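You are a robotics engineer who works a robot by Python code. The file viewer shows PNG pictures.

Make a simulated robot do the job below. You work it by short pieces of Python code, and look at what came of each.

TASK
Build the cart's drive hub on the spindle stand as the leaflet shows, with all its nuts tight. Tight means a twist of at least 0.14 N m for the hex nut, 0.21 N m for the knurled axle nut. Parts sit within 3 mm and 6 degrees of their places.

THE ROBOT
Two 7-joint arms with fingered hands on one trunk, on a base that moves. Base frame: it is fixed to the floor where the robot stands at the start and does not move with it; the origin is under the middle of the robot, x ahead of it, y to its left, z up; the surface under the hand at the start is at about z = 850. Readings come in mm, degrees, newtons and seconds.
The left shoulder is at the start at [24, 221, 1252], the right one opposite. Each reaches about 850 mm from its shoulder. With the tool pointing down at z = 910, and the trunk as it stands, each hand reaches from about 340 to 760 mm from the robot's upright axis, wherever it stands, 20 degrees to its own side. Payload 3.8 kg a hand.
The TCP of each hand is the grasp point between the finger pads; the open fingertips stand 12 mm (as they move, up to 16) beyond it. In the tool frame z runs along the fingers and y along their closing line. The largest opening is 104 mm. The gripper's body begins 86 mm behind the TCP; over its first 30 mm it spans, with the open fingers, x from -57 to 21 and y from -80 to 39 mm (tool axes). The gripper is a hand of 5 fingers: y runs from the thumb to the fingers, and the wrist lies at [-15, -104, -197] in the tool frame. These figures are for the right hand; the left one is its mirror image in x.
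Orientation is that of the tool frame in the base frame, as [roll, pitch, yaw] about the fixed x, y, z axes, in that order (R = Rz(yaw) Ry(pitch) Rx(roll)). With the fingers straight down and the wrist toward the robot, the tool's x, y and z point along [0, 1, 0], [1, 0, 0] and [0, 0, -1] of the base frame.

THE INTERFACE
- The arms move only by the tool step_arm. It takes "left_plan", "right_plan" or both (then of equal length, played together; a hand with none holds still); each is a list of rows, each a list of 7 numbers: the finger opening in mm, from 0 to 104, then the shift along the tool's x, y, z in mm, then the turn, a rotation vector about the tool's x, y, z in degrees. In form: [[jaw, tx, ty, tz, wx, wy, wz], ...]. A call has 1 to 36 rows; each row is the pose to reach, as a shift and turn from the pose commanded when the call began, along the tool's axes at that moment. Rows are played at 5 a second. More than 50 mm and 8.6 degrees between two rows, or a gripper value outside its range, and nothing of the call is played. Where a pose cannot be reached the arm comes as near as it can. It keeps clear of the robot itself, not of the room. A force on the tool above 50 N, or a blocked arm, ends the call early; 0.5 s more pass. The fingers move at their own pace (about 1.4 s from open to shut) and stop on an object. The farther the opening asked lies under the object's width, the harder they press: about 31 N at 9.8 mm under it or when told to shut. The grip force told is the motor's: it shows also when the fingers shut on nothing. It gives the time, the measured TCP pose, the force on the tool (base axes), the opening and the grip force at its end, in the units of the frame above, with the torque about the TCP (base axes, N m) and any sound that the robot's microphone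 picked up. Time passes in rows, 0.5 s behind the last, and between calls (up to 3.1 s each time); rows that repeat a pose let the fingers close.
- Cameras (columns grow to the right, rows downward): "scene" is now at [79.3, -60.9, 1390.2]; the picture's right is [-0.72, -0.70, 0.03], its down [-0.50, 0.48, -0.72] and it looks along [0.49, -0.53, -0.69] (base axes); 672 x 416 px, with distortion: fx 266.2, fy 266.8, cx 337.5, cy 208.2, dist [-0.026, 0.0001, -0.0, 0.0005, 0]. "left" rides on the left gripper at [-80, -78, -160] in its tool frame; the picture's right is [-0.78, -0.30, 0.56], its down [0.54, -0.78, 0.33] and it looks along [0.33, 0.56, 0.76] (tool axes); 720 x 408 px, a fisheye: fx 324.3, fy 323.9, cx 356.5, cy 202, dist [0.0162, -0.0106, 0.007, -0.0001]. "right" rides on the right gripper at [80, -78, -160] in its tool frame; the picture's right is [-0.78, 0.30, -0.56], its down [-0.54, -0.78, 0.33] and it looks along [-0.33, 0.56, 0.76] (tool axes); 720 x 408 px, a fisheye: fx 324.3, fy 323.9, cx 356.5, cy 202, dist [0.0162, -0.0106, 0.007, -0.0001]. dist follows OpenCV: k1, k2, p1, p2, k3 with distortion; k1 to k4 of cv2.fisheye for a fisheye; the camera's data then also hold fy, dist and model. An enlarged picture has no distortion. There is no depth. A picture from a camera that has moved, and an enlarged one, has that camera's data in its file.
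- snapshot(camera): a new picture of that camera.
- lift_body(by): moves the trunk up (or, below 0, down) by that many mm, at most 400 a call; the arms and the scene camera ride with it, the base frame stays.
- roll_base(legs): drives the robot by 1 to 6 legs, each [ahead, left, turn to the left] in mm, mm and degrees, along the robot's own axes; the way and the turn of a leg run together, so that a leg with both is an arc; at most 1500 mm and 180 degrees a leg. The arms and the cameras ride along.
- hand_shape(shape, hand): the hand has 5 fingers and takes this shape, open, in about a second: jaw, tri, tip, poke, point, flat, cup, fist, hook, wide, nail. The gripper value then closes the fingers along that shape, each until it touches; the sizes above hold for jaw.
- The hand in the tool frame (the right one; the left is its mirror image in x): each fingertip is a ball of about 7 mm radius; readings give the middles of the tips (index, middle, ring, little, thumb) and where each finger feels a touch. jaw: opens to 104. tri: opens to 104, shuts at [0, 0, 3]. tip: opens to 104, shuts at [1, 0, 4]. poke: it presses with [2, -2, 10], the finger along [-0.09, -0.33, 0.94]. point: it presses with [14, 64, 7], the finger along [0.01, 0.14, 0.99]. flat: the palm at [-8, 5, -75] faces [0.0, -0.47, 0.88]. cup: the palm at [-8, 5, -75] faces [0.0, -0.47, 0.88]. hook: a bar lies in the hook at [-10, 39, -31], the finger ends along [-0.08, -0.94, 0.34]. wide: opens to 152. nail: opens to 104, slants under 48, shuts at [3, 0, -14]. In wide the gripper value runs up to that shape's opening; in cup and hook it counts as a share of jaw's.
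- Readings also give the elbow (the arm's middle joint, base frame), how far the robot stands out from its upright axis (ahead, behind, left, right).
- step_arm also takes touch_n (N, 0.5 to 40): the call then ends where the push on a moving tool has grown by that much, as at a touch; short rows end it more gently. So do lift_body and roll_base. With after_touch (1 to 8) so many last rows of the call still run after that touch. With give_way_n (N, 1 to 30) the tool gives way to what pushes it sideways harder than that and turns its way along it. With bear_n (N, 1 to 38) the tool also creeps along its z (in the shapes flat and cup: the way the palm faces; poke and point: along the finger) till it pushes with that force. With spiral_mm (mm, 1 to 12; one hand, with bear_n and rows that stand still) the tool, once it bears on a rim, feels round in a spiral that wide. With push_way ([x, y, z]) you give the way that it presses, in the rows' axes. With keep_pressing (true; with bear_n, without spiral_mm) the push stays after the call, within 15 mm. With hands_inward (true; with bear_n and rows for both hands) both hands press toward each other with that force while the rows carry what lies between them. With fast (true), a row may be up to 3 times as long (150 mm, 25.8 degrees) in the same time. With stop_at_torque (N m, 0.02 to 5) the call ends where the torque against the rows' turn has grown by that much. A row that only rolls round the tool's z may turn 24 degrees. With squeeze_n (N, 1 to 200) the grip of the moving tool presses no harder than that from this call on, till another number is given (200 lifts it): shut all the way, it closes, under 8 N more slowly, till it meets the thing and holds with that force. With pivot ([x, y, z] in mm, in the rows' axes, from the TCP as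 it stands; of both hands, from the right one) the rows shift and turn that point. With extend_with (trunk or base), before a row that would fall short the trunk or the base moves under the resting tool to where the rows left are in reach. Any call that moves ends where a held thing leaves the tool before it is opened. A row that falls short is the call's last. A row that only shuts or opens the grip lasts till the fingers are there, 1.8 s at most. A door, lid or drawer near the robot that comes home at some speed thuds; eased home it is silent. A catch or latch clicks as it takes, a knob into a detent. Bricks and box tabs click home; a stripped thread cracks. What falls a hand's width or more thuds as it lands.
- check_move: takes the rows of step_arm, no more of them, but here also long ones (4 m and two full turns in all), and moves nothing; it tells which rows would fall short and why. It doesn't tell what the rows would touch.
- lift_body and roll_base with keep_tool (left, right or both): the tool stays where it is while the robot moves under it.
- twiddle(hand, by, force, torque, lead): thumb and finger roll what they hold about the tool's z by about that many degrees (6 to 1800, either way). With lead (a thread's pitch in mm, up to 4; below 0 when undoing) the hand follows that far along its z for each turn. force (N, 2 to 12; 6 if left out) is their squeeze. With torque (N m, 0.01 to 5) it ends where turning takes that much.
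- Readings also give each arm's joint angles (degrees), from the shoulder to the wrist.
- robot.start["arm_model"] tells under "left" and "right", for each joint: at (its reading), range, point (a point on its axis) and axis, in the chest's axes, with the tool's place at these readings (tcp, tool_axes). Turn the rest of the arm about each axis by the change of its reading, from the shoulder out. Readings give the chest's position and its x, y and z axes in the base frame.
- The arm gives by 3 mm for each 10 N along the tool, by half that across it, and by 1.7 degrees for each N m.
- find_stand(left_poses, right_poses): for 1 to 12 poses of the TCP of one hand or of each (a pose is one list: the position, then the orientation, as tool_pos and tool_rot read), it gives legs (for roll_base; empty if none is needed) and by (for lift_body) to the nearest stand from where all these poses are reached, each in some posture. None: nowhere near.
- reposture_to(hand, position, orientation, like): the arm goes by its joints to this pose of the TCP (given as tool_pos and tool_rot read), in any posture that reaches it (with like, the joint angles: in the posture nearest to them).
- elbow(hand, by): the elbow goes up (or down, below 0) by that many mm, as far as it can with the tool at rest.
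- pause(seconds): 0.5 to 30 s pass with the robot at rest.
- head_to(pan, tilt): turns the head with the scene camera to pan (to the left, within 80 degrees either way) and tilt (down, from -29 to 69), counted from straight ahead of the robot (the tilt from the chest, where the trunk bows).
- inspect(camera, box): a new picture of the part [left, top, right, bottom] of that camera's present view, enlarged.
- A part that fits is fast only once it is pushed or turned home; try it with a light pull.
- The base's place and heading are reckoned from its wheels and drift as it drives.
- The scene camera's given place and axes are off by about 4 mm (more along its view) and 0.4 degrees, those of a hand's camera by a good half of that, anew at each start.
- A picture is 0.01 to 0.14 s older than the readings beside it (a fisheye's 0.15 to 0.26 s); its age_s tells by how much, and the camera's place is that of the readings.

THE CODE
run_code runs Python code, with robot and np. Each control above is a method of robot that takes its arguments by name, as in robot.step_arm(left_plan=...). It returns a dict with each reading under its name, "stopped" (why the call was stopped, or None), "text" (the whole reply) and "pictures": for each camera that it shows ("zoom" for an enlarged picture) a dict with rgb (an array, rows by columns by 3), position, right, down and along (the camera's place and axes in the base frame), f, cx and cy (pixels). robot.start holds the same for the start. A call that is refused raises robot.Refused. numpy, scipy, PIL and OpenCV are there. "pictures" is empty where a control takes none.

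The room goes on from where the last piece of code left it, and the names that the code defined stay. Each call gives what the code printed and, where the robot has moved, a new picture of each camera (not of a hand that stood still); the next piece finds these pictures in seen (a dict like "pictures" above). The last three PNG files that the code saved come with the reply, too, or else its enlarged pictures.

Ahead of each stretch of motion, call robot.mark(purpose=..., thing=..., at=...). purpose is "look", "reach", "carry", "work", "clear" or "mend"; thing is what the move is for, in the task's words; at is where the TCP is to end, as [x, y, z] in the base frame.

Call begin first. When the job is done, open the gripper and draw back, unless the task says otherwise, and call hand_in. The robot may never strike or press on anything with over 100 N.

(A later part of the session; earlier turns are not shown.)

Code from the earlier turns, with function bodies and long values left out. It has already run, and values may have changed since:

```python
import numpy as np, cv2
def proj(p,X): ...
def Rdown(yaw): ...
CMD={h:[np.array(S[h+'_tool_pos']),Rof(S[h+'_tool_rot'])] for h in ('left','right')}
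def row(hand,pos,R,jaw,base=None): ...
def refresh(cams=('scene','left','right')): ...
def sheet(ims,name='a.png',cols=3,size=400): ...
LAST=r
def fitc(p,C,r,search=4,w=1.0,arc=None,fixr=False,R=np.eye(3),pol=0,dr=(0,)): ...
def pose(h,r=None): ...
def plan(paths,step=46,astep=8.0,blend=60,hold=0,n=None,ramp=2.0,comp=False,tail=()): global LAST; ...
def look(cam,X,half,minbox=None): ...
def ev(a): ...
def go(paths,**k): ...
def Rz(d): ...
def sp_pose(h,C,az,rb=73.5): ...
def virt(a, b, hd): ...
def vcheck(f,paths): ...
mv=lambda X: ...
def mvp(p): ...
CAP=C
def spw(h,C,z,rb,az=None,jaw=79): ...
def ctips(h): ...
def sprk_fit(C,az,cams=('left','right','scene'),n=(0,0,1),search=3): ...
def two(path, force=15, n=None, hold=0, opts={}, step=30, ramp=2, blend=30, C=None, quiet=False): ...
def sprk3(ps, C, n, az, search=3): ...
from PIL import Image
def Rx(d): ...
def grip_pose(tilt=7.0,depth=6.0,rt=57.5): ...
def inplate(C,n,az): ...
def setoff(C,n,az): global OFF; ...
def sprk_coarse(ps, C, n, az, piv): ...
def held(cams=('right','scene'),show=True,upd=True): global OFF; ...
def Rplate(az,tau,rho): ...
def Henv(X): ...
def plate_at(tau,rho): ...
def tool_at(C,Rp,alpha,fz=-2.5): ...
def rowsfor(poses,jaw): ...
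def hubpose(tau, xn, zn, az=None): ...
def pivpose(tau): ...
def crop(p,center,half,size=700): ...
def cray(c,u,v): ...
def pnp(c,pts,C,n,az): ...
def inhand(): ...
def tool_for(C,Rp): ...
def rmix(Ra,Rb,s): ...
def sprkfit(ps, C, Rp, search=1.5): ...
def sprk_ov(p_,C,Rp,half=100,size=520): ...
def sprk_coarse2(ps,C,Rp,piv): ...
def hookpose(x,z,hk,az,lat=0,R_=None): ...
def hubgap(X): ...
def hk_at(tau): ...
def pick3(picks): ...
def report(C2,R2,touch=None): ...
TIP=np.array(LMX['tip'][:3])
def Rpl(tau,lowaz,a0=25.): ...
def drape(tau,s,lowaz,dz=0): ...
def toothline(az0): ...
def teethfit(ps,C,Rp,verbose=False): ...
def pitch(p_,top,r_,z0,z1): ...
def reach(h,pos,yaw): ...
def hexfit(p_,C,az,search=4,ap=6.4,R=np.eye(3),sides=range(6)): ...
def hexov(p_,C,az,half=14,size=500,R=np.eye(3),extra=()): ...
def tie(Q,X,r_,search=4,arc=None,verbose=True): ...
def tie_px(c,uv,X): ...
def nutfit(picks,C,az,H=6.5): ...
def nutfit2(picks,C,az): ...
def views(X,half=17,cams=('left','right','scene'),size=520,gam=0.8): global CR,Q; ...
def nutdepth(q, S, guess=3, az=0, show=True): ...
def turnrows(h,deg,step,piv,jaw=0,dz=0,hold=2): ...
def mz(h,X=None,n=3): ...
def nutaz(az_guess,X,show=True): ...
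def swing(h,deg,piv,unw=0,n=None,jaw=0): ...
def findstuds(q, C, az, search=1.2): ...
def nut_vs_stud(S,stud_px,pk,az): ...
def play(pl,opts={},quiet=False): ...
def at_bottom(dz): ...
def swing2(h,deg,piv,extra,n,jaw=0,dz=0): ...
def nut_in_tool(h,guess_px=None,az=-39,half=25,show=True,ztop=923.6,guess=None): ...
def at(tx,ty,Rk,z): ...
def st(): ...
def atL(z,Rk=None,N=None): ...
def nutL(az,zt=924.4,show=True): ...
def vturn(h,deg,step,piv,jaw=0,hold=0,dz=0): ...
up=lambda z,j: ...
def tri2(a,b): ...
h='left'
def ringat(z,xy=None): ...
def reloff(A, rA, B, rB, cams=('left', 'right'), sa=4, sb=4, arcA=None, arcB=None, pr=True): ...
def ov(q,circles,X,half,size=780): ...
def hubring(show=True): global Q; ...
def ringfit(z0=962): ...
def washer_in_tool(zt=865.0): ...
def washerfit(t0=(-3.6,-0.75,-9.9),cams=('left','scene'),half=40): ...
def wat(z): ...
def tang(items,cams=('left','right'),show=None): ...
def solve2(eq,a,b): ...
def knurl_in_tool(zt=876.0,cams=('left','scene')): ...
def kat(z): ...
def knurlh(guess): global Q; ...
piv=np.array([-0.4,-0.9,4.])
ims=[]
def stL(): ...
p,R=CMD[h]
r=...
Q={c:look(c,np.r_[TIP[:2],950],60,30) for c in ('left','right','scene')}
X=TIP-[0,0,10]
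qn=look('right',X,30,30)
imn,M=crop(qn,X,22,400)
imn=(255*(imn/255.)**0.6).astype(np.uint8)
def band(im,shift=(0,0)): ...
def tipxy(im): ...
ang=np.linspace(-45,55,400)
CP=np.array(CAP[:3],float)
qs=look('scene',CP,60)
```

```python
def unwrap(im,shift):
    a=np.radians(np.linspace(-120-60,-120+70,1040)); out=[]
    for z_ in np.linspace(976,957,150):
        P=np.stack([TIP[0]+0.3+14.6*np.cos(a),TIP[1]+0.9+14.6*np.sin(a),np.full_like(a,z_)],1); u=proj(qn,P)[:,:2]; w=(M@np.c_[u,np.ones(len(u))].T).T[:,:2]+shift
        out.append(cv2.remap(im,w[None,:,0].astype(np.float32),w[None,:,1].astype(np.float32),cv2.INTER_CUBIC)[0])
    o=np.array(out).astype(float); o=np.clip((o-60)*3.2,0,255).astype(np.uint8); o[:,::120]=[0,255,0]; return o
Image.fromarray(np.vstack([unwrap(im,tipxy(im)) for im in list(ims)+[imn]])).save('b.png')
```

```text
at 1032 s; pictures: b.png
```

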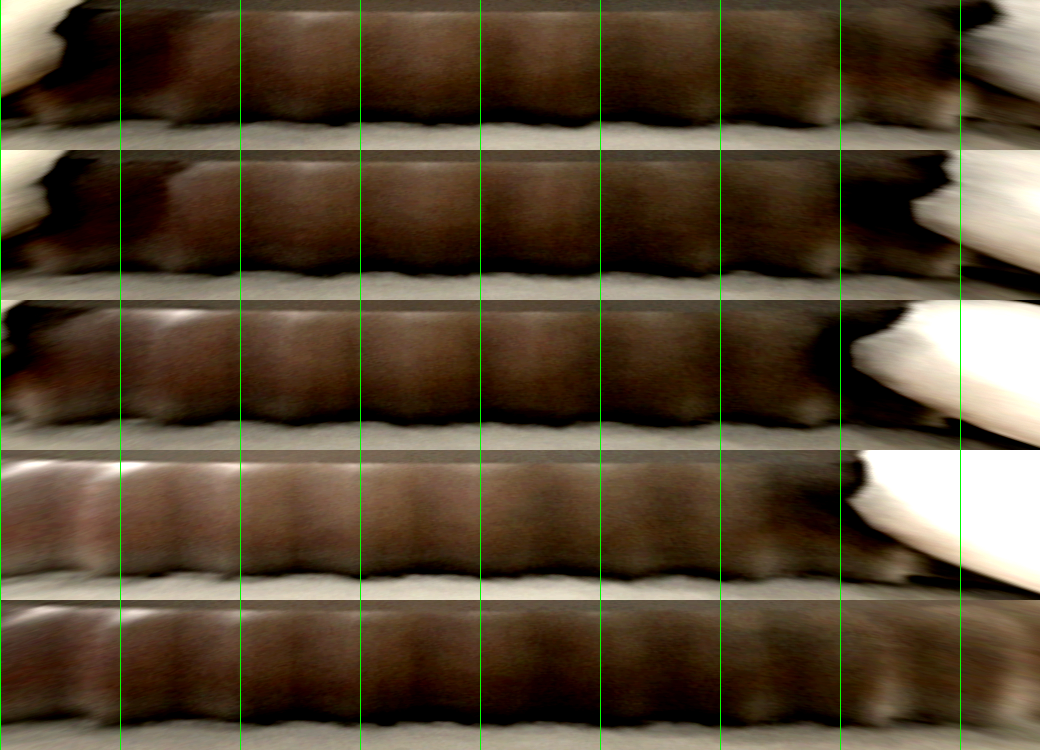

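```python
p,R=CMD[h]; c0=np.r_[TIP[:2]+np.array([-0.3,0.0]),0]-R@np.array([-0.2,-0.8,0])
robot.mark(purpose='work',thing='knurled axle nut, twist proved',at=np.r_[c0[:2],974].round(1).tolist())
rows=[row(h,np.r_[p[:2]+(c0[:2]-p[:2])*s,z],R,44,CMD[h]) for s,z in ((0.5,1004),(1,992),(1,981),(1,975.5),(1,974),(1,974),(1,974))]
r=play({'left_plan':rows})
t=knurl_in_tool(zt=974.5,cams=('left',))
d=np.array([t[0]+0.3,t[1]+0.8]); d=d*(np.linalg.norm(d)>0.8)
r=play({'left_plan':[[40.,d[0],d[1],0,0,0,0]]+[[0.,d[0],d[1],0,0,0,0]]*4},{'squeeze_n':200},quiet=True)
ims=[]; m=stL()
for a_ in (11,4,3,2.5):
    r=play({'left_plan':vturn(h,a_,3,piv)},quiet=True); m=stL()
    if m>0.245 or LAST['left_finger_gap']<12: break
Image.fromarray(np.vstack([unwrap(im,tipxy(im)) for im in [imn]+list(ims)])).save('b.png')
```

```text
t=1033.8 stopped=None
 left pos [343.9, -849.5, 974.1] rot [179.9, -0.3, 53.0] F [0.3, 0.1, 0.1] M [0.02, 0.02, 0.01] gap 43.9 grip 0.0 q [69, 7, -79, 88, 34, -77, 60]
 left_mean force: [0.2, -0.22, 0.27] | right_mean force: [-0.05, 0.69, -0.04]
  meas-cmd [ 0.03 -0.73  0.1 ] cmd [ 343.87 -848.77  974.  ] rows 7
nut in tool [ 0.47 -0.57 -0.4 ] 0.53
yaw 53.0 twist [-0.018, -0.038] F [-0.52, 2.33, -0.25] gap 20.1 grip 30.9 [[-8.3, 13.2, 3.3], [5.8, 13.2, 5.6], None, None, [0.1, -14.9, 3.2]] [-0.7  0.6 -0.8]
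yaw 42.3 twist [0.184, 0.203] F [-0.35, 4.58, 0.7] gap 19.8 grip 31.0 [[-7.9, 13.4, 3.1], [7.0, 12.5, 5.7], None, None, [-0.4, -14.0, 1.8]] [ 0.5  2.  -1.9]
yaw 38.6 twist [0.213, 0.262] F [-0.13, 5.41, -0.01] gap 18.4 grip 30.8 [[-9.1, 13.0, 3.2], [7.2, 11.9, 5.5], None, None, [0.4, -13.4, 2.6]] [ 0.7  2.  -2. ]
yaw 35.4 twist [0.1, 0.15] F [-2.41, 1.92, 0.22] gap 19.4 grip 31.2 [[-5.2, 13.9, 3.0], [9.0, 10.4, 5.3], None, None, [2.2, -14.3, 2.2]] [-0.6 -0.6  0.1]
yaw 33.1 twist [0.229, 0.209] F [-1.59, 1.06, 0.44] gap 19.2 grip 30.7 [[-5.5, 14.9, 3.0], [5.9, 12.0, 6.0], None, None, [1.6, -14.3, 1.6]] [-0.3  1.2  0.3]
at 1045 s; pictures: scene, left, a.png, b.png
```

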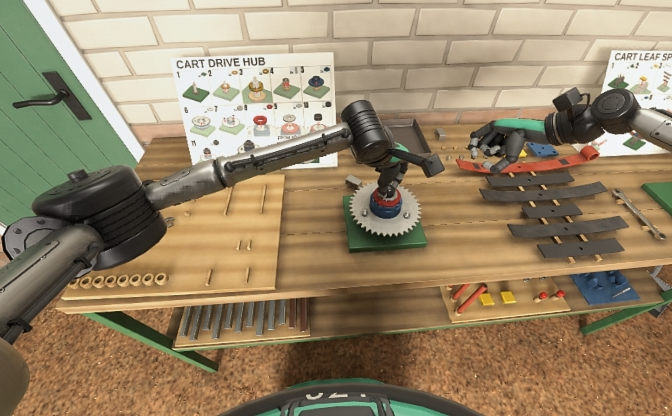

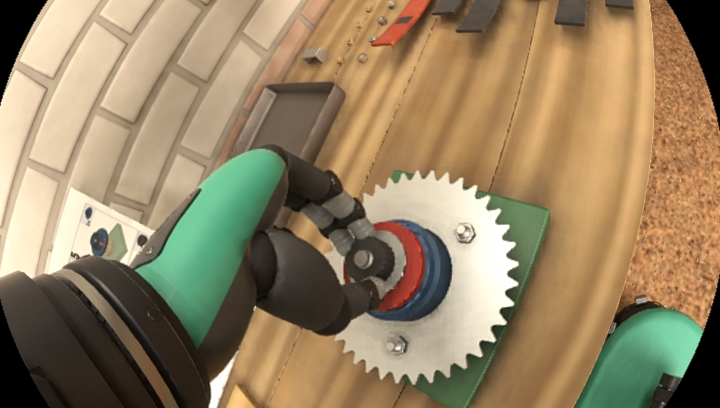

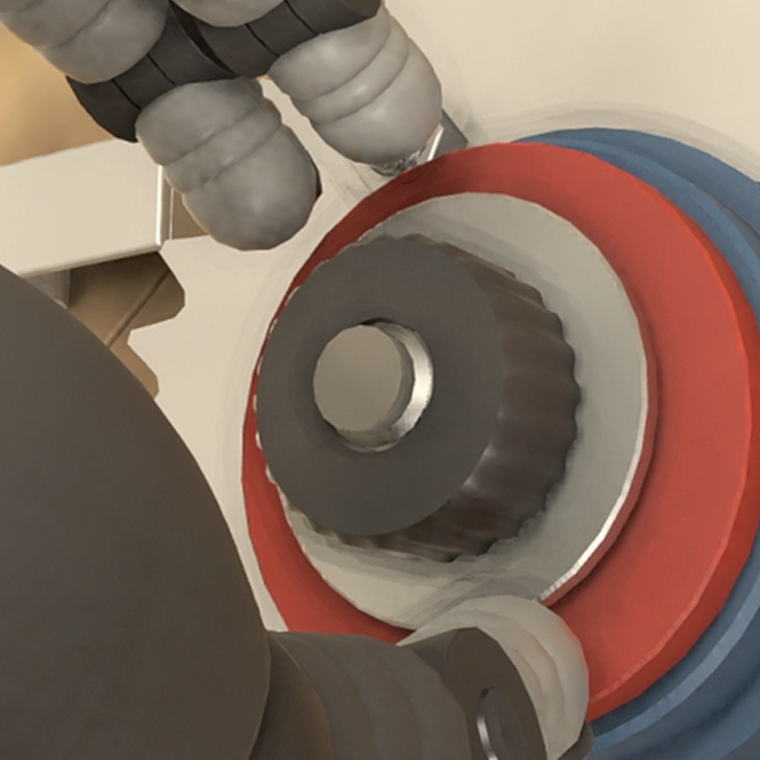

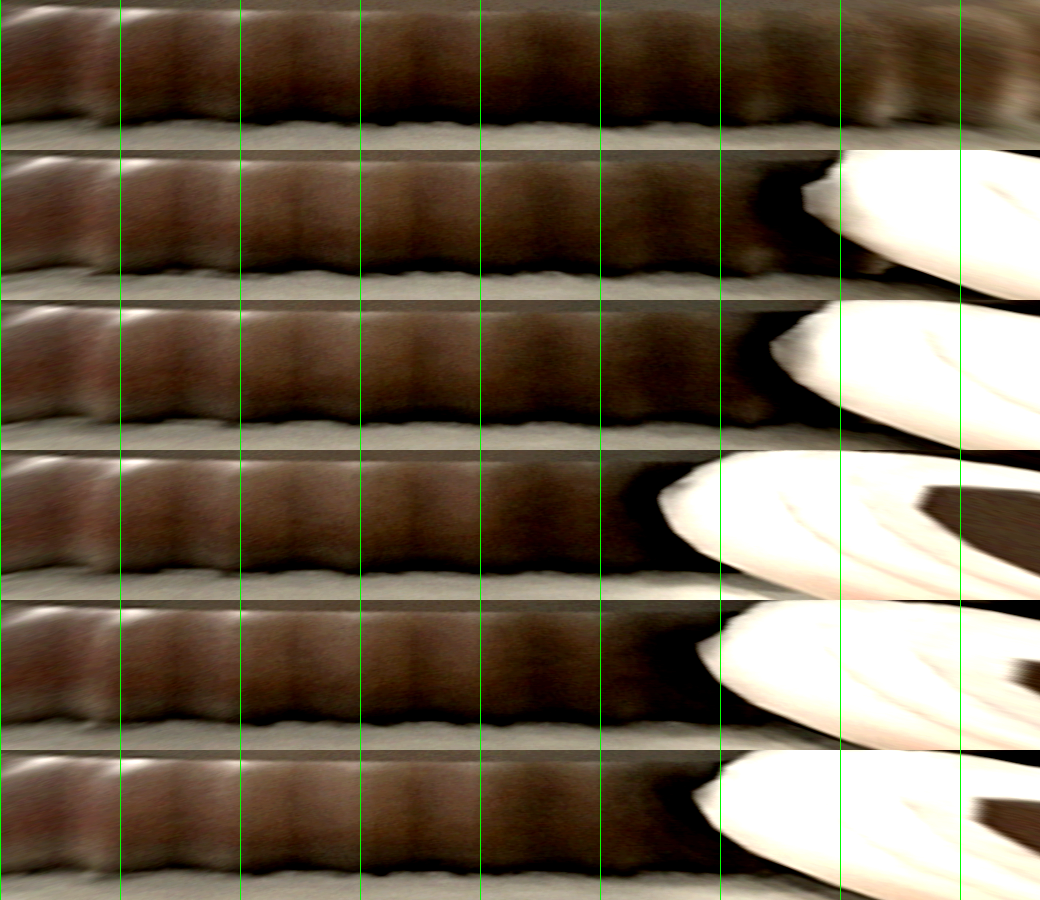

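```python
robot.mark(purpose='clear',thing='knurled axle nut',at=(CMD[h][0]+[0,0,40]).round(1).tolist())
rows=vturn(h,-6,3,piv); p,R=CMD[h]
last=np.array(rows[-1]); rows+=[[44.]+last[1:].tolist()]+[[46.]+(last[1:]+[0,0,-dz,0,0,0]).tolist() for dz in (3,14,30)]
r=play({'left_plan':rows},{'squeeze_n':18},quiet=True)
p,R=CMD[h]; RC_=Rdown(72); preC=np.r_[CP[:2],945]
robot.mark(purpose='reach',thing='black cap',at=(CP+[0,0,-4]).round(1).tolist())
r=go({h:[(p+[5,15,22],R,50),(p+[110,220,25],rmix(R,RC_,0.6),60),(preC+[-25,-50,35],RC_,62),(preC+[0,0,8],RC_,62),(preC-[0,0,20],RC_,62)]},blend=30,hold=3); print(r['left_fingertips'])
views(CP-[0,0,15],half=55,cams=('left','scene'),size=760)
p,R=CMD[h]; dz=pose(h)[0][2]-p[2]
for r_ in (19.5,21.5):
    F=fitc(Q['left'],CP-[0,0,dz],r_,search=5,dr=(-1,0,1)); print(r_,F and (F['C'].round(2),round(F['r'],2),round(F['inl'],2),(R.T@(F['C']-p)).round(2)))
```

```text
t=1051.3 stopped=None
 left pos [635.8, -314.8, 923.0] rot [179.8, -0.1, 72.0] F [-0.6, -0.8, -0.4] M [0.03, 0.01, 0.03] gap 61.8 grip 0.1 q [60, 61, -64, 66, 75, -44, 3]
 left_mean force: [0.56, -0.31, -0.24] | right_mean force: [0.05, -0.03, 0.42]
  meas-cmd [ 0.07  1.38 -2.  ] cmd [ 635.73 -316.18  925.  ] rows 20
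  meas-target [ 0.07  1.38 -2.  ]
[[-8.6, 38.5, 4.1], [9.3, 38.5, 4.8], [25.3, -7.4, -55.2], [35.9, -8.0, -62.2], [-0.5, -39.3, 2.7]]
19.5 (array([ 635.9 , -318.38,  904.87]), np.float64(21.38), np.float64(0.76), array([-2.04,  0.85, 20.13]))
21.5 (array([ 635.87, -318.4 ,  904.87]), np.float64(21.39), np.float64(0.83), array([-2.07,  0.83, 20.13]))
at 1051 s; pictures: scene, left, a.png
```

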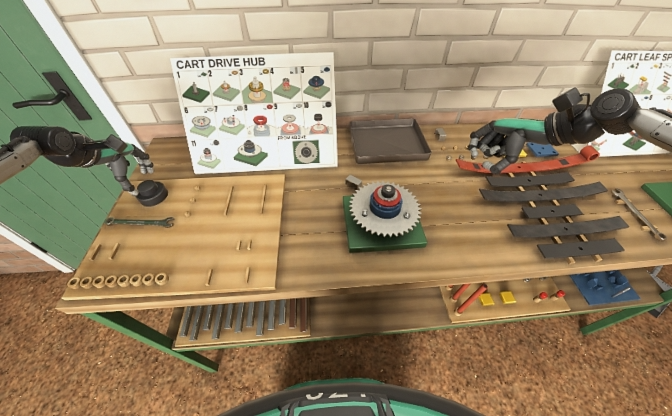

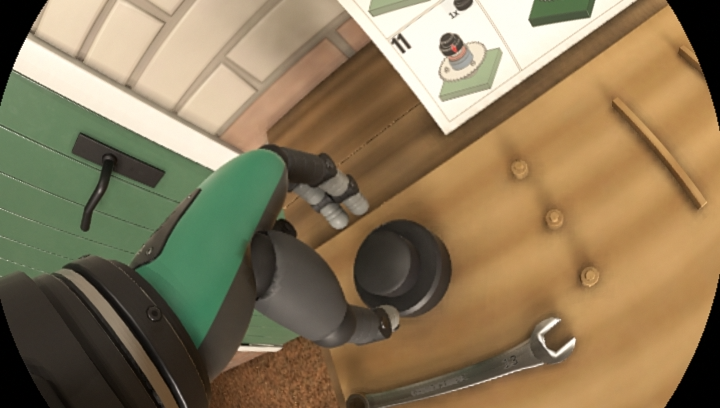

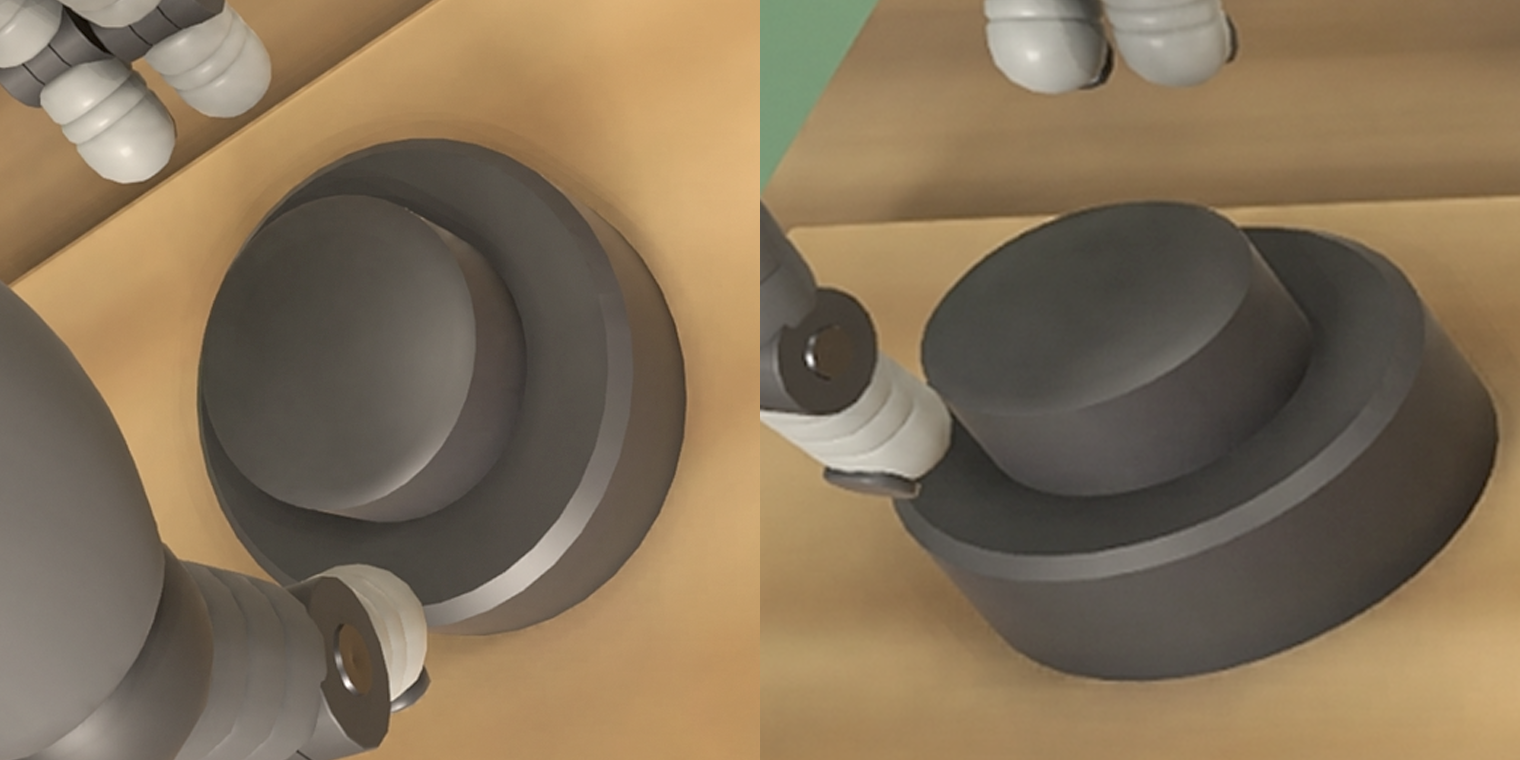

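```python
q=Q['left']; Ct=F['C']; az=np.degrees(np.arctan2(*(q['position']-Ct)[1::-1])); v=q['position']-Ct; sl=np.hypot(*v[:2])/v[2]
for nm,r_,z_ in (('knob base',21.4,887),('chamfer in',33.5,887),('chamfer out',36.0,884.5),('foot',36.0,861.6)):
    G=fitc(q,np.r_[Ct[:2],z_-dz],r_,search=3,arc=(az-70,az+70),dr=(-1,0,1)); 
    if G: print(nm,'r',round(G['r'],2),'z',round(z_-((G['C']-Ct)@ev(az)+G['r']-r_*0-G['r'])/sl,1),round(G['inl'],2))
g=p+R@np.array([-1.8,1.2,0]); g[2]=902.5
rows=[row(h,np.r_[g[:2],z],R,60,CMD[h]) for z in (918,910,905,902.5,902.5)]+[row(h,g,R,0,CMD[h])]*3
r=play({'left_plan':rows},{'squeeze_n':20}); print(r['left_fingertips'])
views(CP-[0,0,15],half=55,cams=('left','scene'),size=760)
p,R=CMD[h]; dz=pose(h)[0][2]-p[2]
F=fitc(Q['left'],CP-[0,0,dz],21.4,search=5,fixr=True); CT=R.T@(F['C']-p); print(CT.round(2),round(F['inl'],2))
```

```text
knob base r 21.24 z 886.3 0.83
chamfer in r 34.77 z 884.2 0.93
chamfer out r 35.19 z 884.0 0.93
foot r 35.43 z 862.1 1.0
t=1054.1 stopped=None
 left pos [636.7, -319.3, 901.1] rot [179.9, -0.2, 72.0] F [0.2, 0.6, -0.4] M [-0.01, -0.02, -0.03] gap 33.5 grip 15.9 q [58, 59, -64, 63, 75, -42, 3]
 left_mean force: [-0.09, 0.03, 0.03] | left_touch: [[-6.9, 17.2, 3.8], [6.4, 18.9, 4.6], -, -, [1.5, -21.1, 2.7]] | right_mean force: [0.12, -0.25, -0.06]
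  meas-cmd [ 0.39 -1.04 -1.4 ] cmd [ 636.31 -318.26  902.5 ] rows 8
[[-9.0, 21.4, 4.5], [9.8, 23.7, 4.4], [25.6, -7.1, -59.2], [36.0, -7.1, -66.2], [0.0, -24.5, 3.0]]
[ 2.93 -0.27 -1.77] 0.6
at 1054 s; pictures: scene, left, a.png
```

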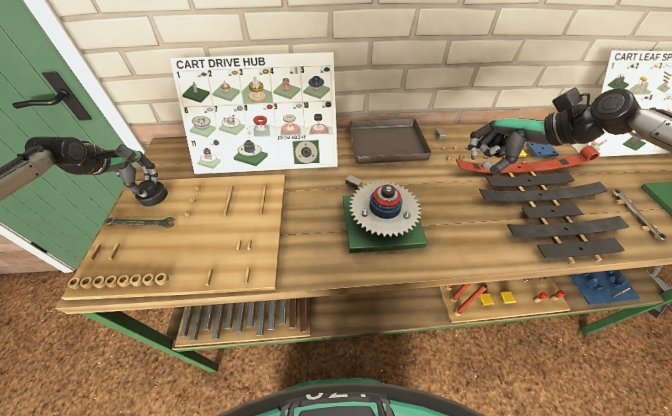

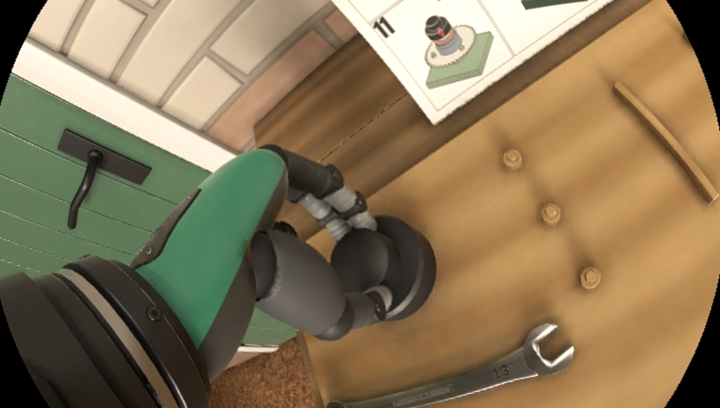

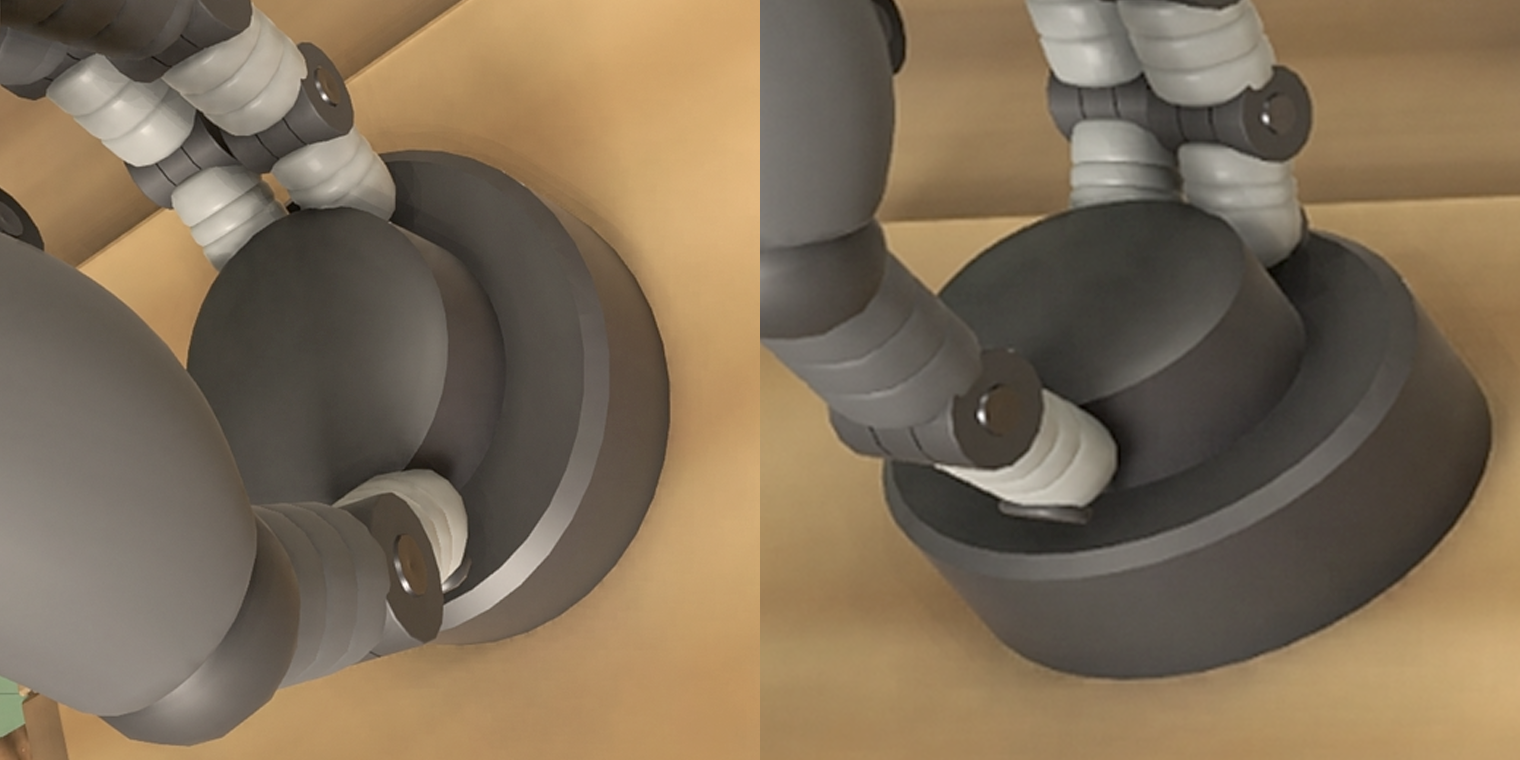

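```python
p,R=CMD[h]; RS=Rdown(62); HB=TIP[:2]+np.array([-0.4,0.4])
def cat(zb): return np.r_[HB,zb+41.3]-RS@CT
robot.mark(purpose='carry',thing='black cap',at=cat(939.5).round(1).tolist())
path=[(p+[0,0,45],R,0),(p+[-70,-130,140],rmix(R,RS,0.35),0),(cat(1005)+[25,50,0],RS,0),(cat(990),RS,0),(cat(960.5),RS,0)]
r=go({h:path},step=40,blend=25,hold=3); print(r['left_fingertips'])
refresh(); Q={c:look(c,np.r_[TIP[:2],962],60,30) for c in ('left','right','scene')}
zt=pose(h)[0][2]-CT[2]
eq=tang([('top',21.4,zt,None),('sh',35.5,zt-18.8,(-80,80)),('foot',35.5,zt-41.3,(-80,80)),('boss',35.75,939.5,(-70,70)),('hfoot',35.75,917.1,(-70,70))],show=(962,58))
print(zt-41.3,'cap-hub',solve2(eq,'foot','boss'),solve2(eq,'sh','boss'),solve2(eq,'foot','hfoot'))
```

```text
t=1059.1 stopped=None
 left pos [340.9, -851.1, 1000.1] rot [-179.8, 0.0, 62.0] F [0.5, 0.4, -0.7] M [0.0, -0.03, 0.02] gap 31.4 grip 19.8 q [73, 4, -80, 87, 36, -84, 70]
 left_mean force: [0.01, -0.02, -0.49] | left_touch: [[-5.7, 17.0, 3.7], [6.7, 19.8, 4.2], -, -, [0.9, -19.6, 2.9]] | right_mean force: [-0.31, -0.06, 0.1]
  meas-cmd [-0.97 -0.34  0.07] cmd [ 341.87 -850.76 1000.03] rows 23
  meas-target [-0.97 -0.34  0.07]
[[-7.7, 21.2, 4.3], [8.5, 23.5, 3.0], [24.5, -4.6, -66.4], [37.2, -4.5, -71.1], [0.0, -24.5, 3.0]]
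left | top t-0.76 r0.04 (0.52) | sh t-0.61 r0.16 (0.77) | foot t-0.34 r0.23 (0.87) | boss t-0.86 r-0.38 (0.87) | hfoot t-0.45 r0.59 (0.65) az -161
right | top t-0.87 r0.81 (0.51) | sh t-0.86 r0.19 (0.88) | foot t-0.91 r0.14 (0.78) | boss t-1.00 r-1.09 (0.87) | hfoot t-0.90 r-0.09 (0.64) az -120
960.573211606605 cap-hub [-0.27 -0.64] [ 0.01 -0.26] [-0.11 -0.16]
at 1059 s; pictures: scene, left, a.png
```

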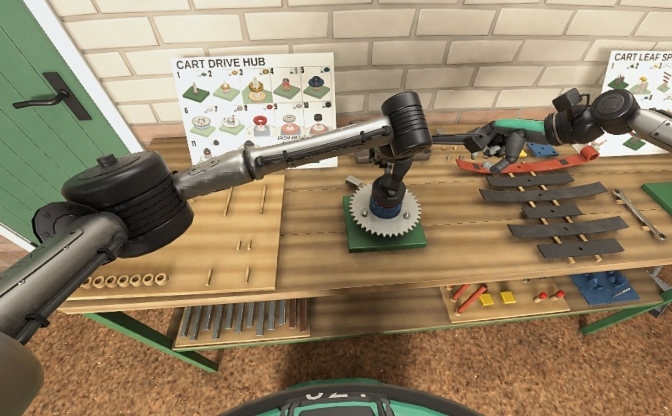

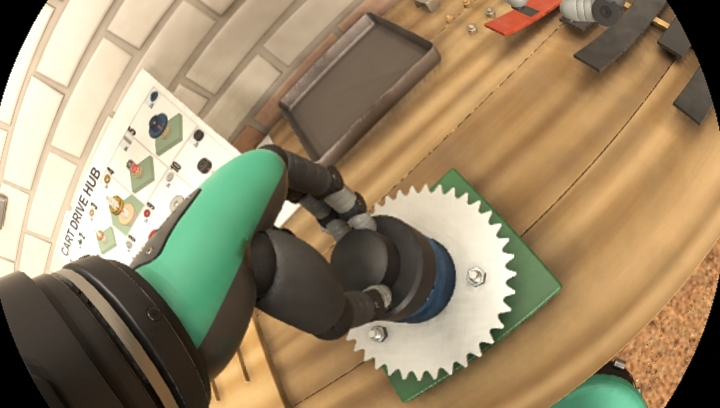

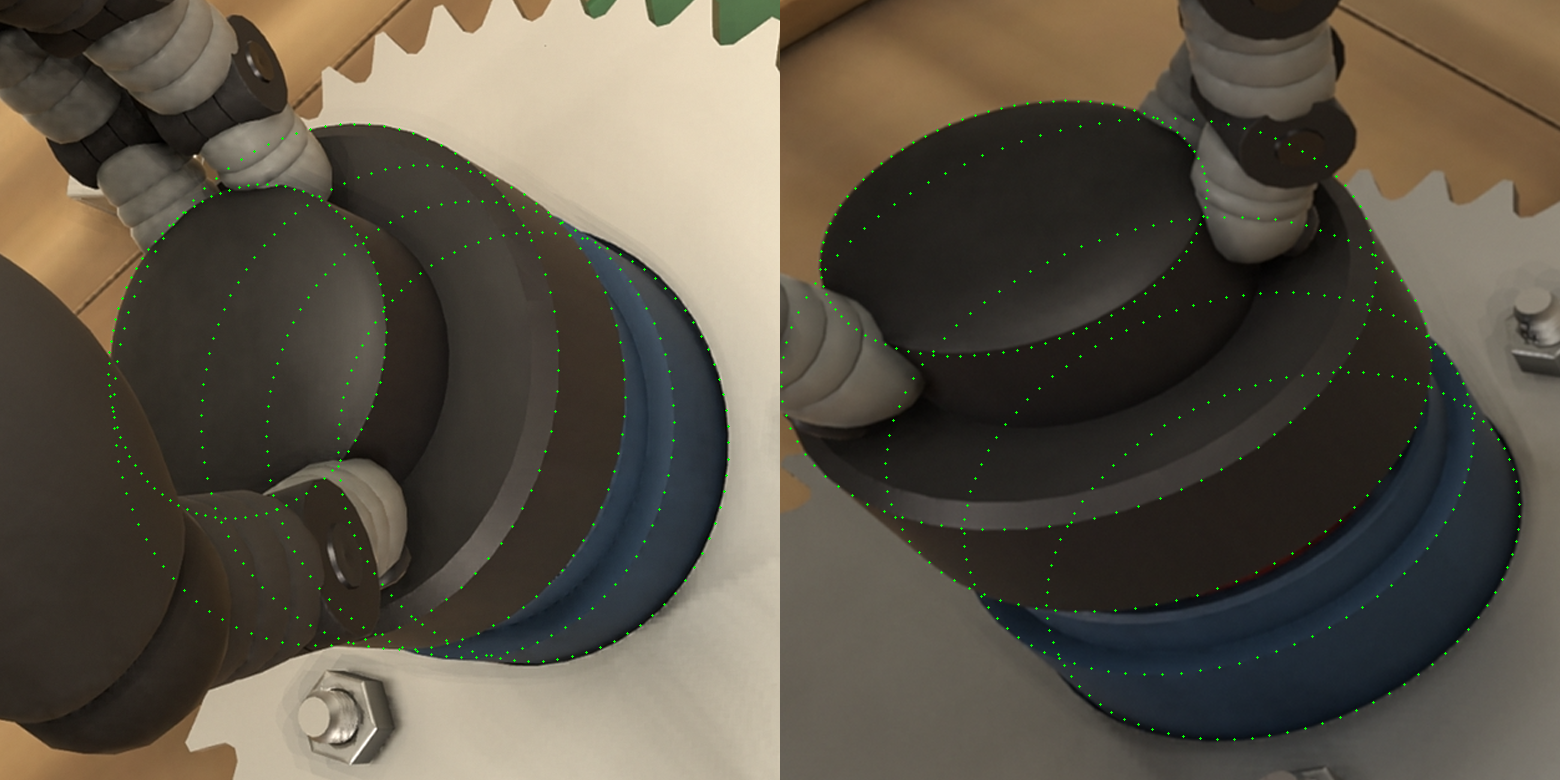

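```python
p,R=CMD[h]; z0=p[2]; zm0=pose(h)[0][2]
robot.mark(purpose='work',thing='black cap, pressed home',at=(p+[0,0,-21]).round(1).tolist())
rows=[row(h,p+np.array([0.1,0.35,-d]),R,0,CMD[h]) for d in (3,6,8.5,10.5,12,13.5,15,16.5,18,19.5,21,22.5,24,25.5,27,28,28)]
r=play({'left_plan':rows},{'touch_n':9}); print('down',z0-CMD[h][0][2],'meas',zm0-pose(h)[0][2])
refresh(); Q={c:look(c,np.r_[TIP[:2],952],60,30) for c in ('left','right','scene')}
zt=pose(h)[0][2]-CT[2]
eq=tang([('top',21.4,zt,None),('foot',35.5,zt-41.3,(-80,80)),('hfoot',35.75,917.1,(-70,70))])
sheet([(255*(crop(Q[c],np.r_[TIP[:2],950],52,520)[0]/255.)**0.75).astype(np.uint8) for c in Q],cols=3,size=520)
```

```text
t=1062.7 stopped=stopped in row 15 (left hand): the force on the tool changed by as much as was asked; the commanded pose now lies on the row's line, as far along as the tool got
 left pos [341.8, -851.8, 980.5] rot [179.8, 0.1, 62.0] F [0.0, 0.2, 2.3] M [0.02, 0.02, 0.0] gap 31.4 grip 20.4 q [71, 4, -81, 86, 34, -82, 70]
 left_touch: [[-6.1, 17.1, 4.7], [7.8, 18.5, 3.9], -, -, [1.4, -20.0, 2.7]]
  meas-cmd [ 0.07 -1.28  1.02] cmd [ 341.73 -850.52  979.48] rows 17
down 20.550978017673174 meas 19.600000000000023
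left | top t-1.15 r-0.06 (0.55) | foot t-1.30 r-0.03 (0.77) | hfoot t-1.54 r1.38 (0.64) az -161
right | top t-0.47 r-1.13 (0.72) | foot t-0.83 r0.06 (0.68) | hfoot t-0.78 r-0.14 (0.66) az -120
at 1063 s; pictures: scene, left, a.png
```

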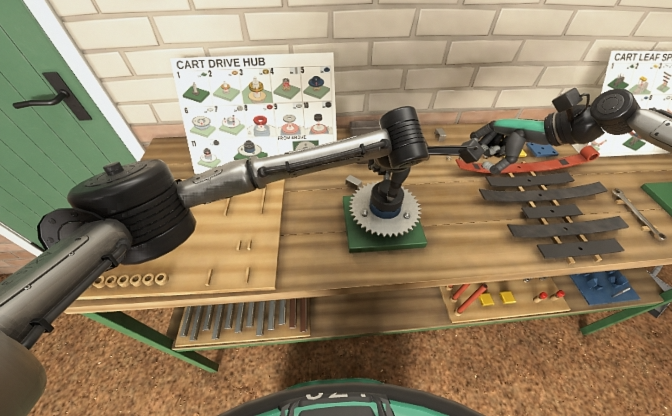

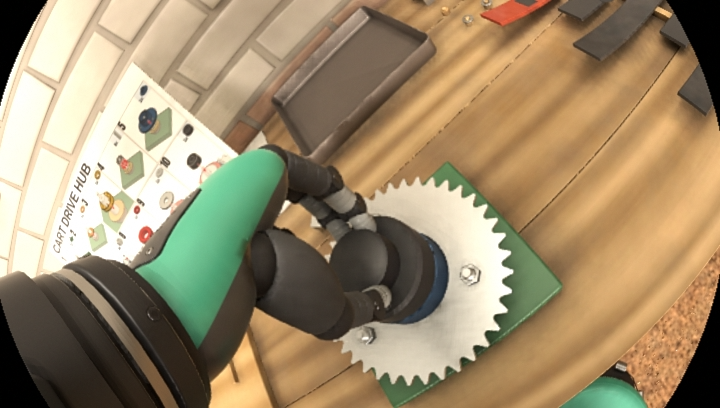

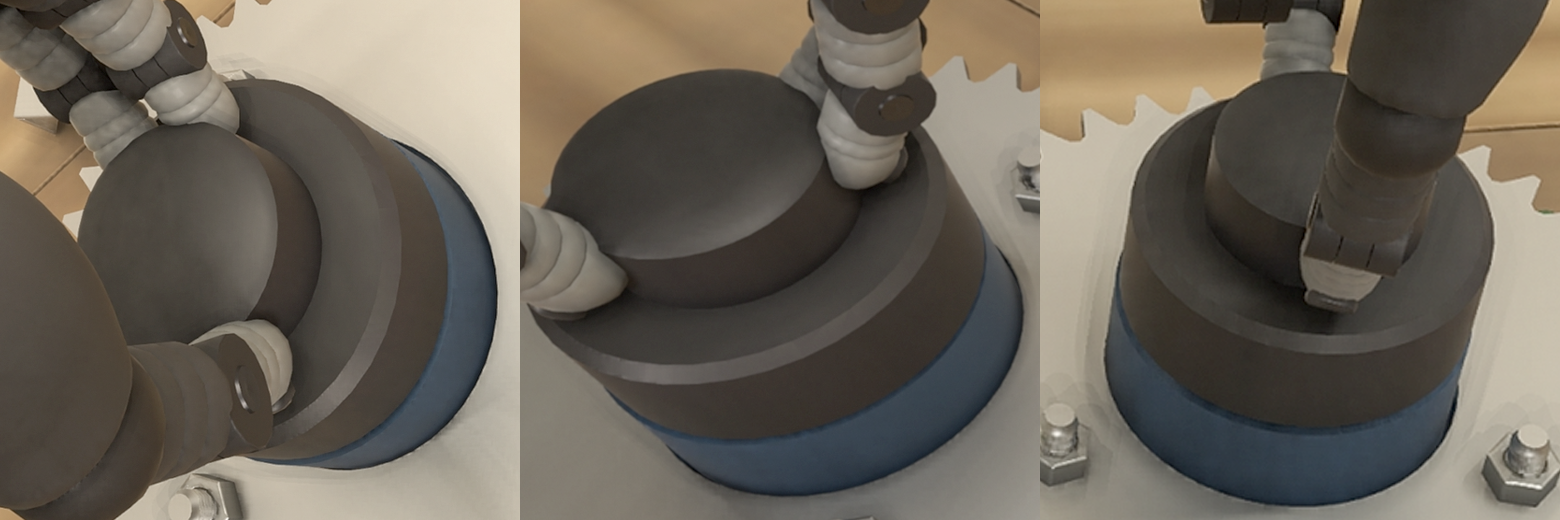

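```python
zm1=pose(h)[0][2]
r=play({'left_plan':[[0.,0,0,0,0,0,0]]*8},{'bear_n':18,'squeeze_n':200}); print('sank',zm1-pose(h)[0][2])
refresh(); Q={c:look(c,np.r_[TIP[:2],952],60,30) for c in ('left','right','scene')}
eq=tang([('top',21.4,980.8,None),('foot',35.5,939.5,(-80,80)),('hfoot',35.75,917.1,(-70,70))])
sheet([(255*(crop(Q[c],np.r_[TIP[:2],950],52,520)[0]/255.)**0.75).astype(np.uint8) for c in Q],cols=3,size=520)
```

```text
t=1064.5 stopped=None
 left pos [341.4, -850.5, 978.9] rot [179.5, 0.2, 62.1] F [0.1, 2.5, 16.7] M [0.06, 0.07, 0.11] gap 29.4 grip 30.9 q [71, 4, -81, 86, 33, -82, 70]
 left_mean force: [-0.19, 0.71, 14.09] | left_touch: [[-6.8, 16.0, 3.3], [8.3, 19.4, 2.4], -, -, [0.4, -20.4, 3.3]] | right_mean force: [0.13, 0.12, 0.05] | heard: snap
  meas-cmd [ 0.11  0.44 10.96] cmd [ 341.29 -850.94  967.94] rows 8
sank 1.6000000000000227
left | top t-1.65 r-0.81 (0.49) | foot t-2.77 r-0.21 (0.59) | hfoot t-1.68 r0.99 (0.63) az -161
right | top t0.65 r-0.42 (0.79) | foot t0.60 r-0.71 (0.72) | hfoot t0.66 r0.80 (0.66) az -120
at 1064 s; pictures: scene, a.png
```

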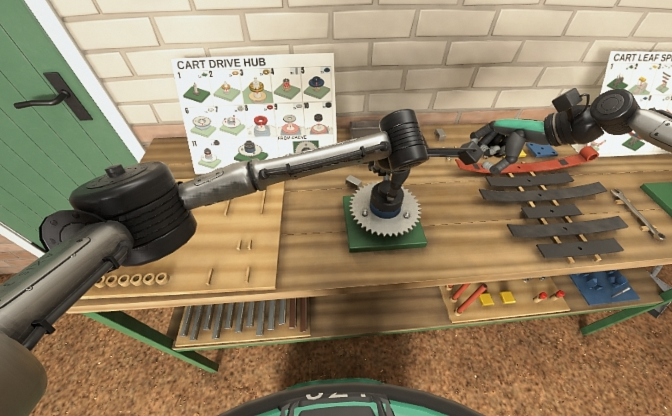

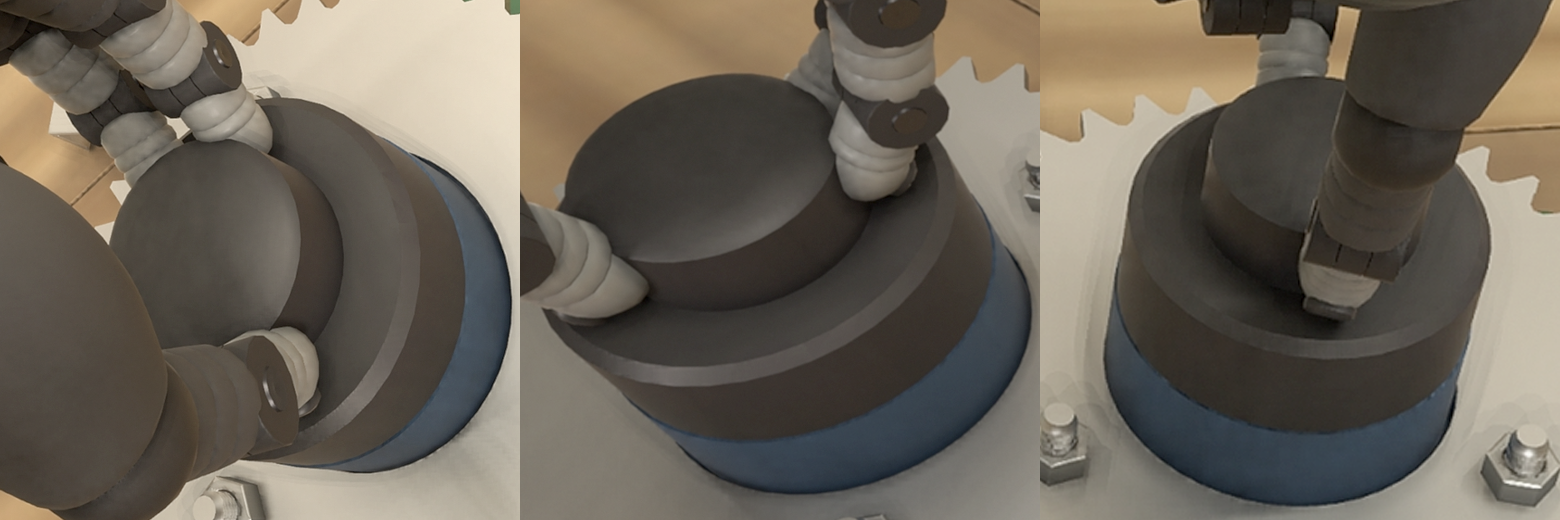

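```python
p,R=CMD[h]
robot.mark(purpose='work',thing='black cap, light pull',at=(p+[0,0,14]).round(1).tolist())
r=play({'left_plan':[row(h,p+[0.3,0.3,d],R,0,CMD[h]) for d in (4,8,11,13,14.5,14.5,14.5,14.5)]},{'squeeze_n':20})
refresh(); Q={c:look(c,np.r_[TIP[:2],940],75,30) for c in ('left','right','scene')}
eq=tang([('top',21.4,980.8,None),('foot',35.5,939.5,(-80,80)),('hfoot',35.75,917.1,(-70,70))],cams=('right',))
for c in Q:
    s_=[]
    for k in range(3):
        X=np.r_[TIP[:2],931.7-(pose('left')[0][2]-CMD['left'][0][2])*(c=='left')]+54*ev(-13+120*k); q=look(c,X,15,30)
        F=fitc(q,X,2.97,search=5,fixr=True,w=0.6) if q is not None else None
        s_.append(F and (round(float((np.degrees(np.arctan2(*(F['C']-TIP)[1::-1]))+60)%120-60),1),round(float(np.hypot(*(F['C']-TIP)[:2])),1),round(float(F['inl']),2)))
    print(c,s_)
sheet([(255*(crop(Q[c],np.r_[TIP[:2],940],70,520)[0]/255.)**0.75).astype(np.uint8) for c in Q],cols=3,size=520)
```

```text
t=1066.1 stopped=None
 left pos [342.2, -851.3, 979.3] rot [179.9, -0.1, 62.0] F [-2.1, 0.3, -8.1] M [-0.04, -0.05, -0.02] gap 27.5 grip 20.6 q [71, 4, -81, 87, 33, -83, 70]
 left_mean force: [-0.88, 0.47, -8.03] | left_touch: [[-7.3, 15.9, 3.1], [8.0, 18.8, 4.1], -, -, [0.6, -21.6, 1.6]] | right_mean force: [0.38, -0.03, 0.21]
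  meas-cmd [ 0.61 -0.66 -3.14] cmd [ 341.59 -850.64  982.44] rows 8
right | top t-1.42 r-1.51 (0.79) | foot t-1.92 r-1.35 (0.61) | hfoot t-1.31 r0.05 (0.69) az -120
left [(-8.3, 57.7, 0.68), (-17.7, 51.9, 0.59), (-20.1, 54.6, 0.69)]
right [(-17.5, 50.7, 0.7), (-13.1, 52.6, 0.66), (-17.6, 55.3, 0.71)]
scene [(-9.8, 57.9, 0.39), (-17.4, 57.8, 0.55), (-16.8, 51.6, 0.69)]
at 1066 s; pictures: scene, a.png
```

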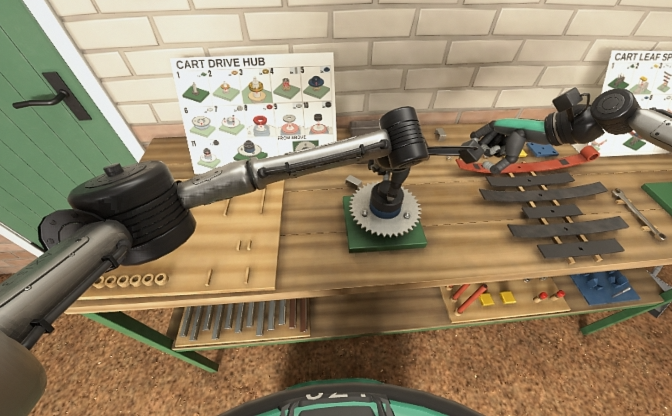

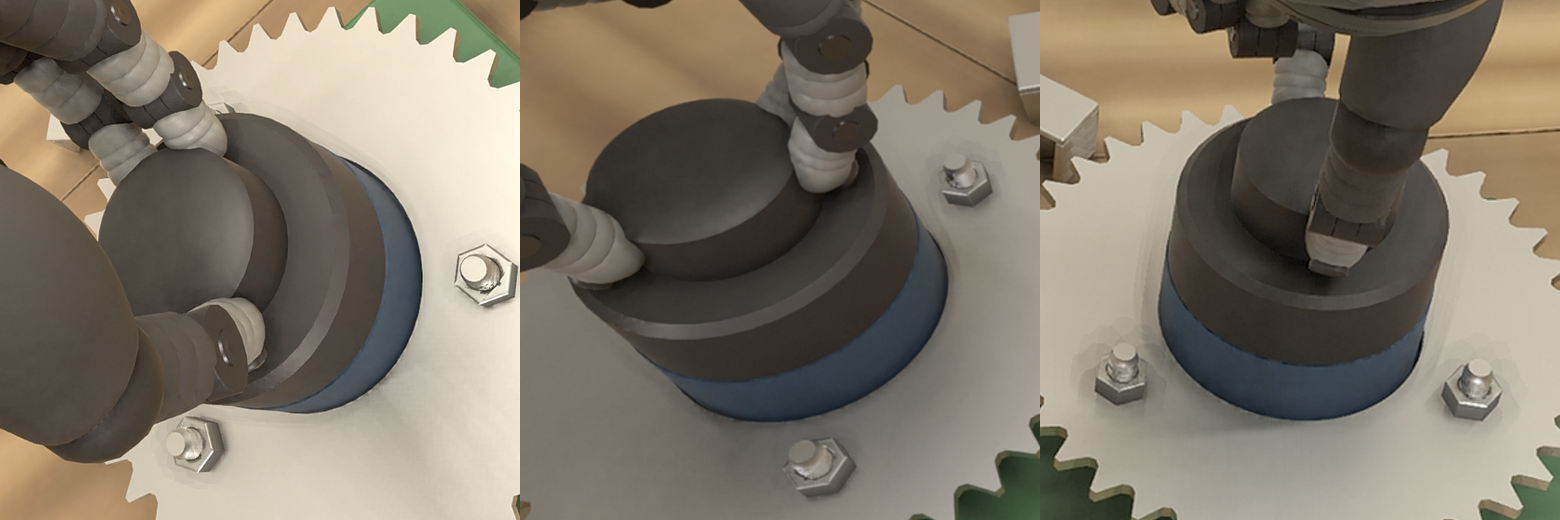

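```python
p,R=CMD[h]; p1=p+np.array([0.6,-0.2,-4.3])
endL=np.array([385.,-640.,1070.])
robot.mark(purpose='clear',thing='black cap',at=endL.tolist())
r=play({'left_plan':[row(h,p+(p1-p)*s,R,0,CMD[h]) for s in (0.5,1,1,1)]},quiet=True); print(r['left_force'])
p,R=CMD[h]
r=play({'left_plan':[row(h,p+[0,0,dz],R,j,CMD[h]) for dz,j in ((0,62),(3,64),(14,66),(30,70))]},{'squeeze_n':200},quiet=True)
p,R=CMD[h]; pr,Rr=CMD['right']
pl,end=plan({h:[(p+[2,15,35],R,80),(endL,Rdown(72),90)]},blend=30,hold=3)
n=len(pl['left_plan']); pl['right_plan']=[[float(24+(80-24)*min(1,(i+1)/6)),0,0,0,0,0,0] for i in range(n)]
print(robot.check_move(**pl)['text'][:50]); r=play(pl)
refresh(); X=np.r_[TIP[:2],925]; Q={c:look(c,X,110,30) for c in ('left','right','scene')}
sheet([(255*(crop(Q[c],X,115,780)[0]/255.)**0.8).astype(np.uint8) for c in ('right','scene')],cols=2,size=780)
```

```text
[-1.0, 1.3, -1.5]
every row is in reach
left fingertips at the last 
t=1071.6 stopped=None
 left pos [384.4, -640.5, 1070.6] rot [-180.0, 0.1, 71.7] F [-0.6, 0.4, -0.1] M [0.03, 0.02, 0.01] gap 91.5 grip 0.0 q [71, 41, -66, 121, 45, -94, 69]
 right pos [312.6, -1038.9, 1008.9] rot [180.0, -27.9, 84.9] F [-0.9, -0.6, -0.3] M [-0.05, 0.02, 0.03] gap 82.2 grip 0.0 q [65, 76, -71, 90, 114, -47, -4]
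 left_mean force: [-0.08, 0.1, -0.11] | right_mean force: [-0.05, 0.03, 0.16]
  meas-cmd [-0.6 -0.5  0.6] cmd [ 385. -640. 1070.] rows 11
  meas-cmd [-0.05  0.11 -1.1 ] cmd [  312.65 -1039.01  1010.  ] rows 11
at 1072 s; pictures: scene, right, left, a.png
```

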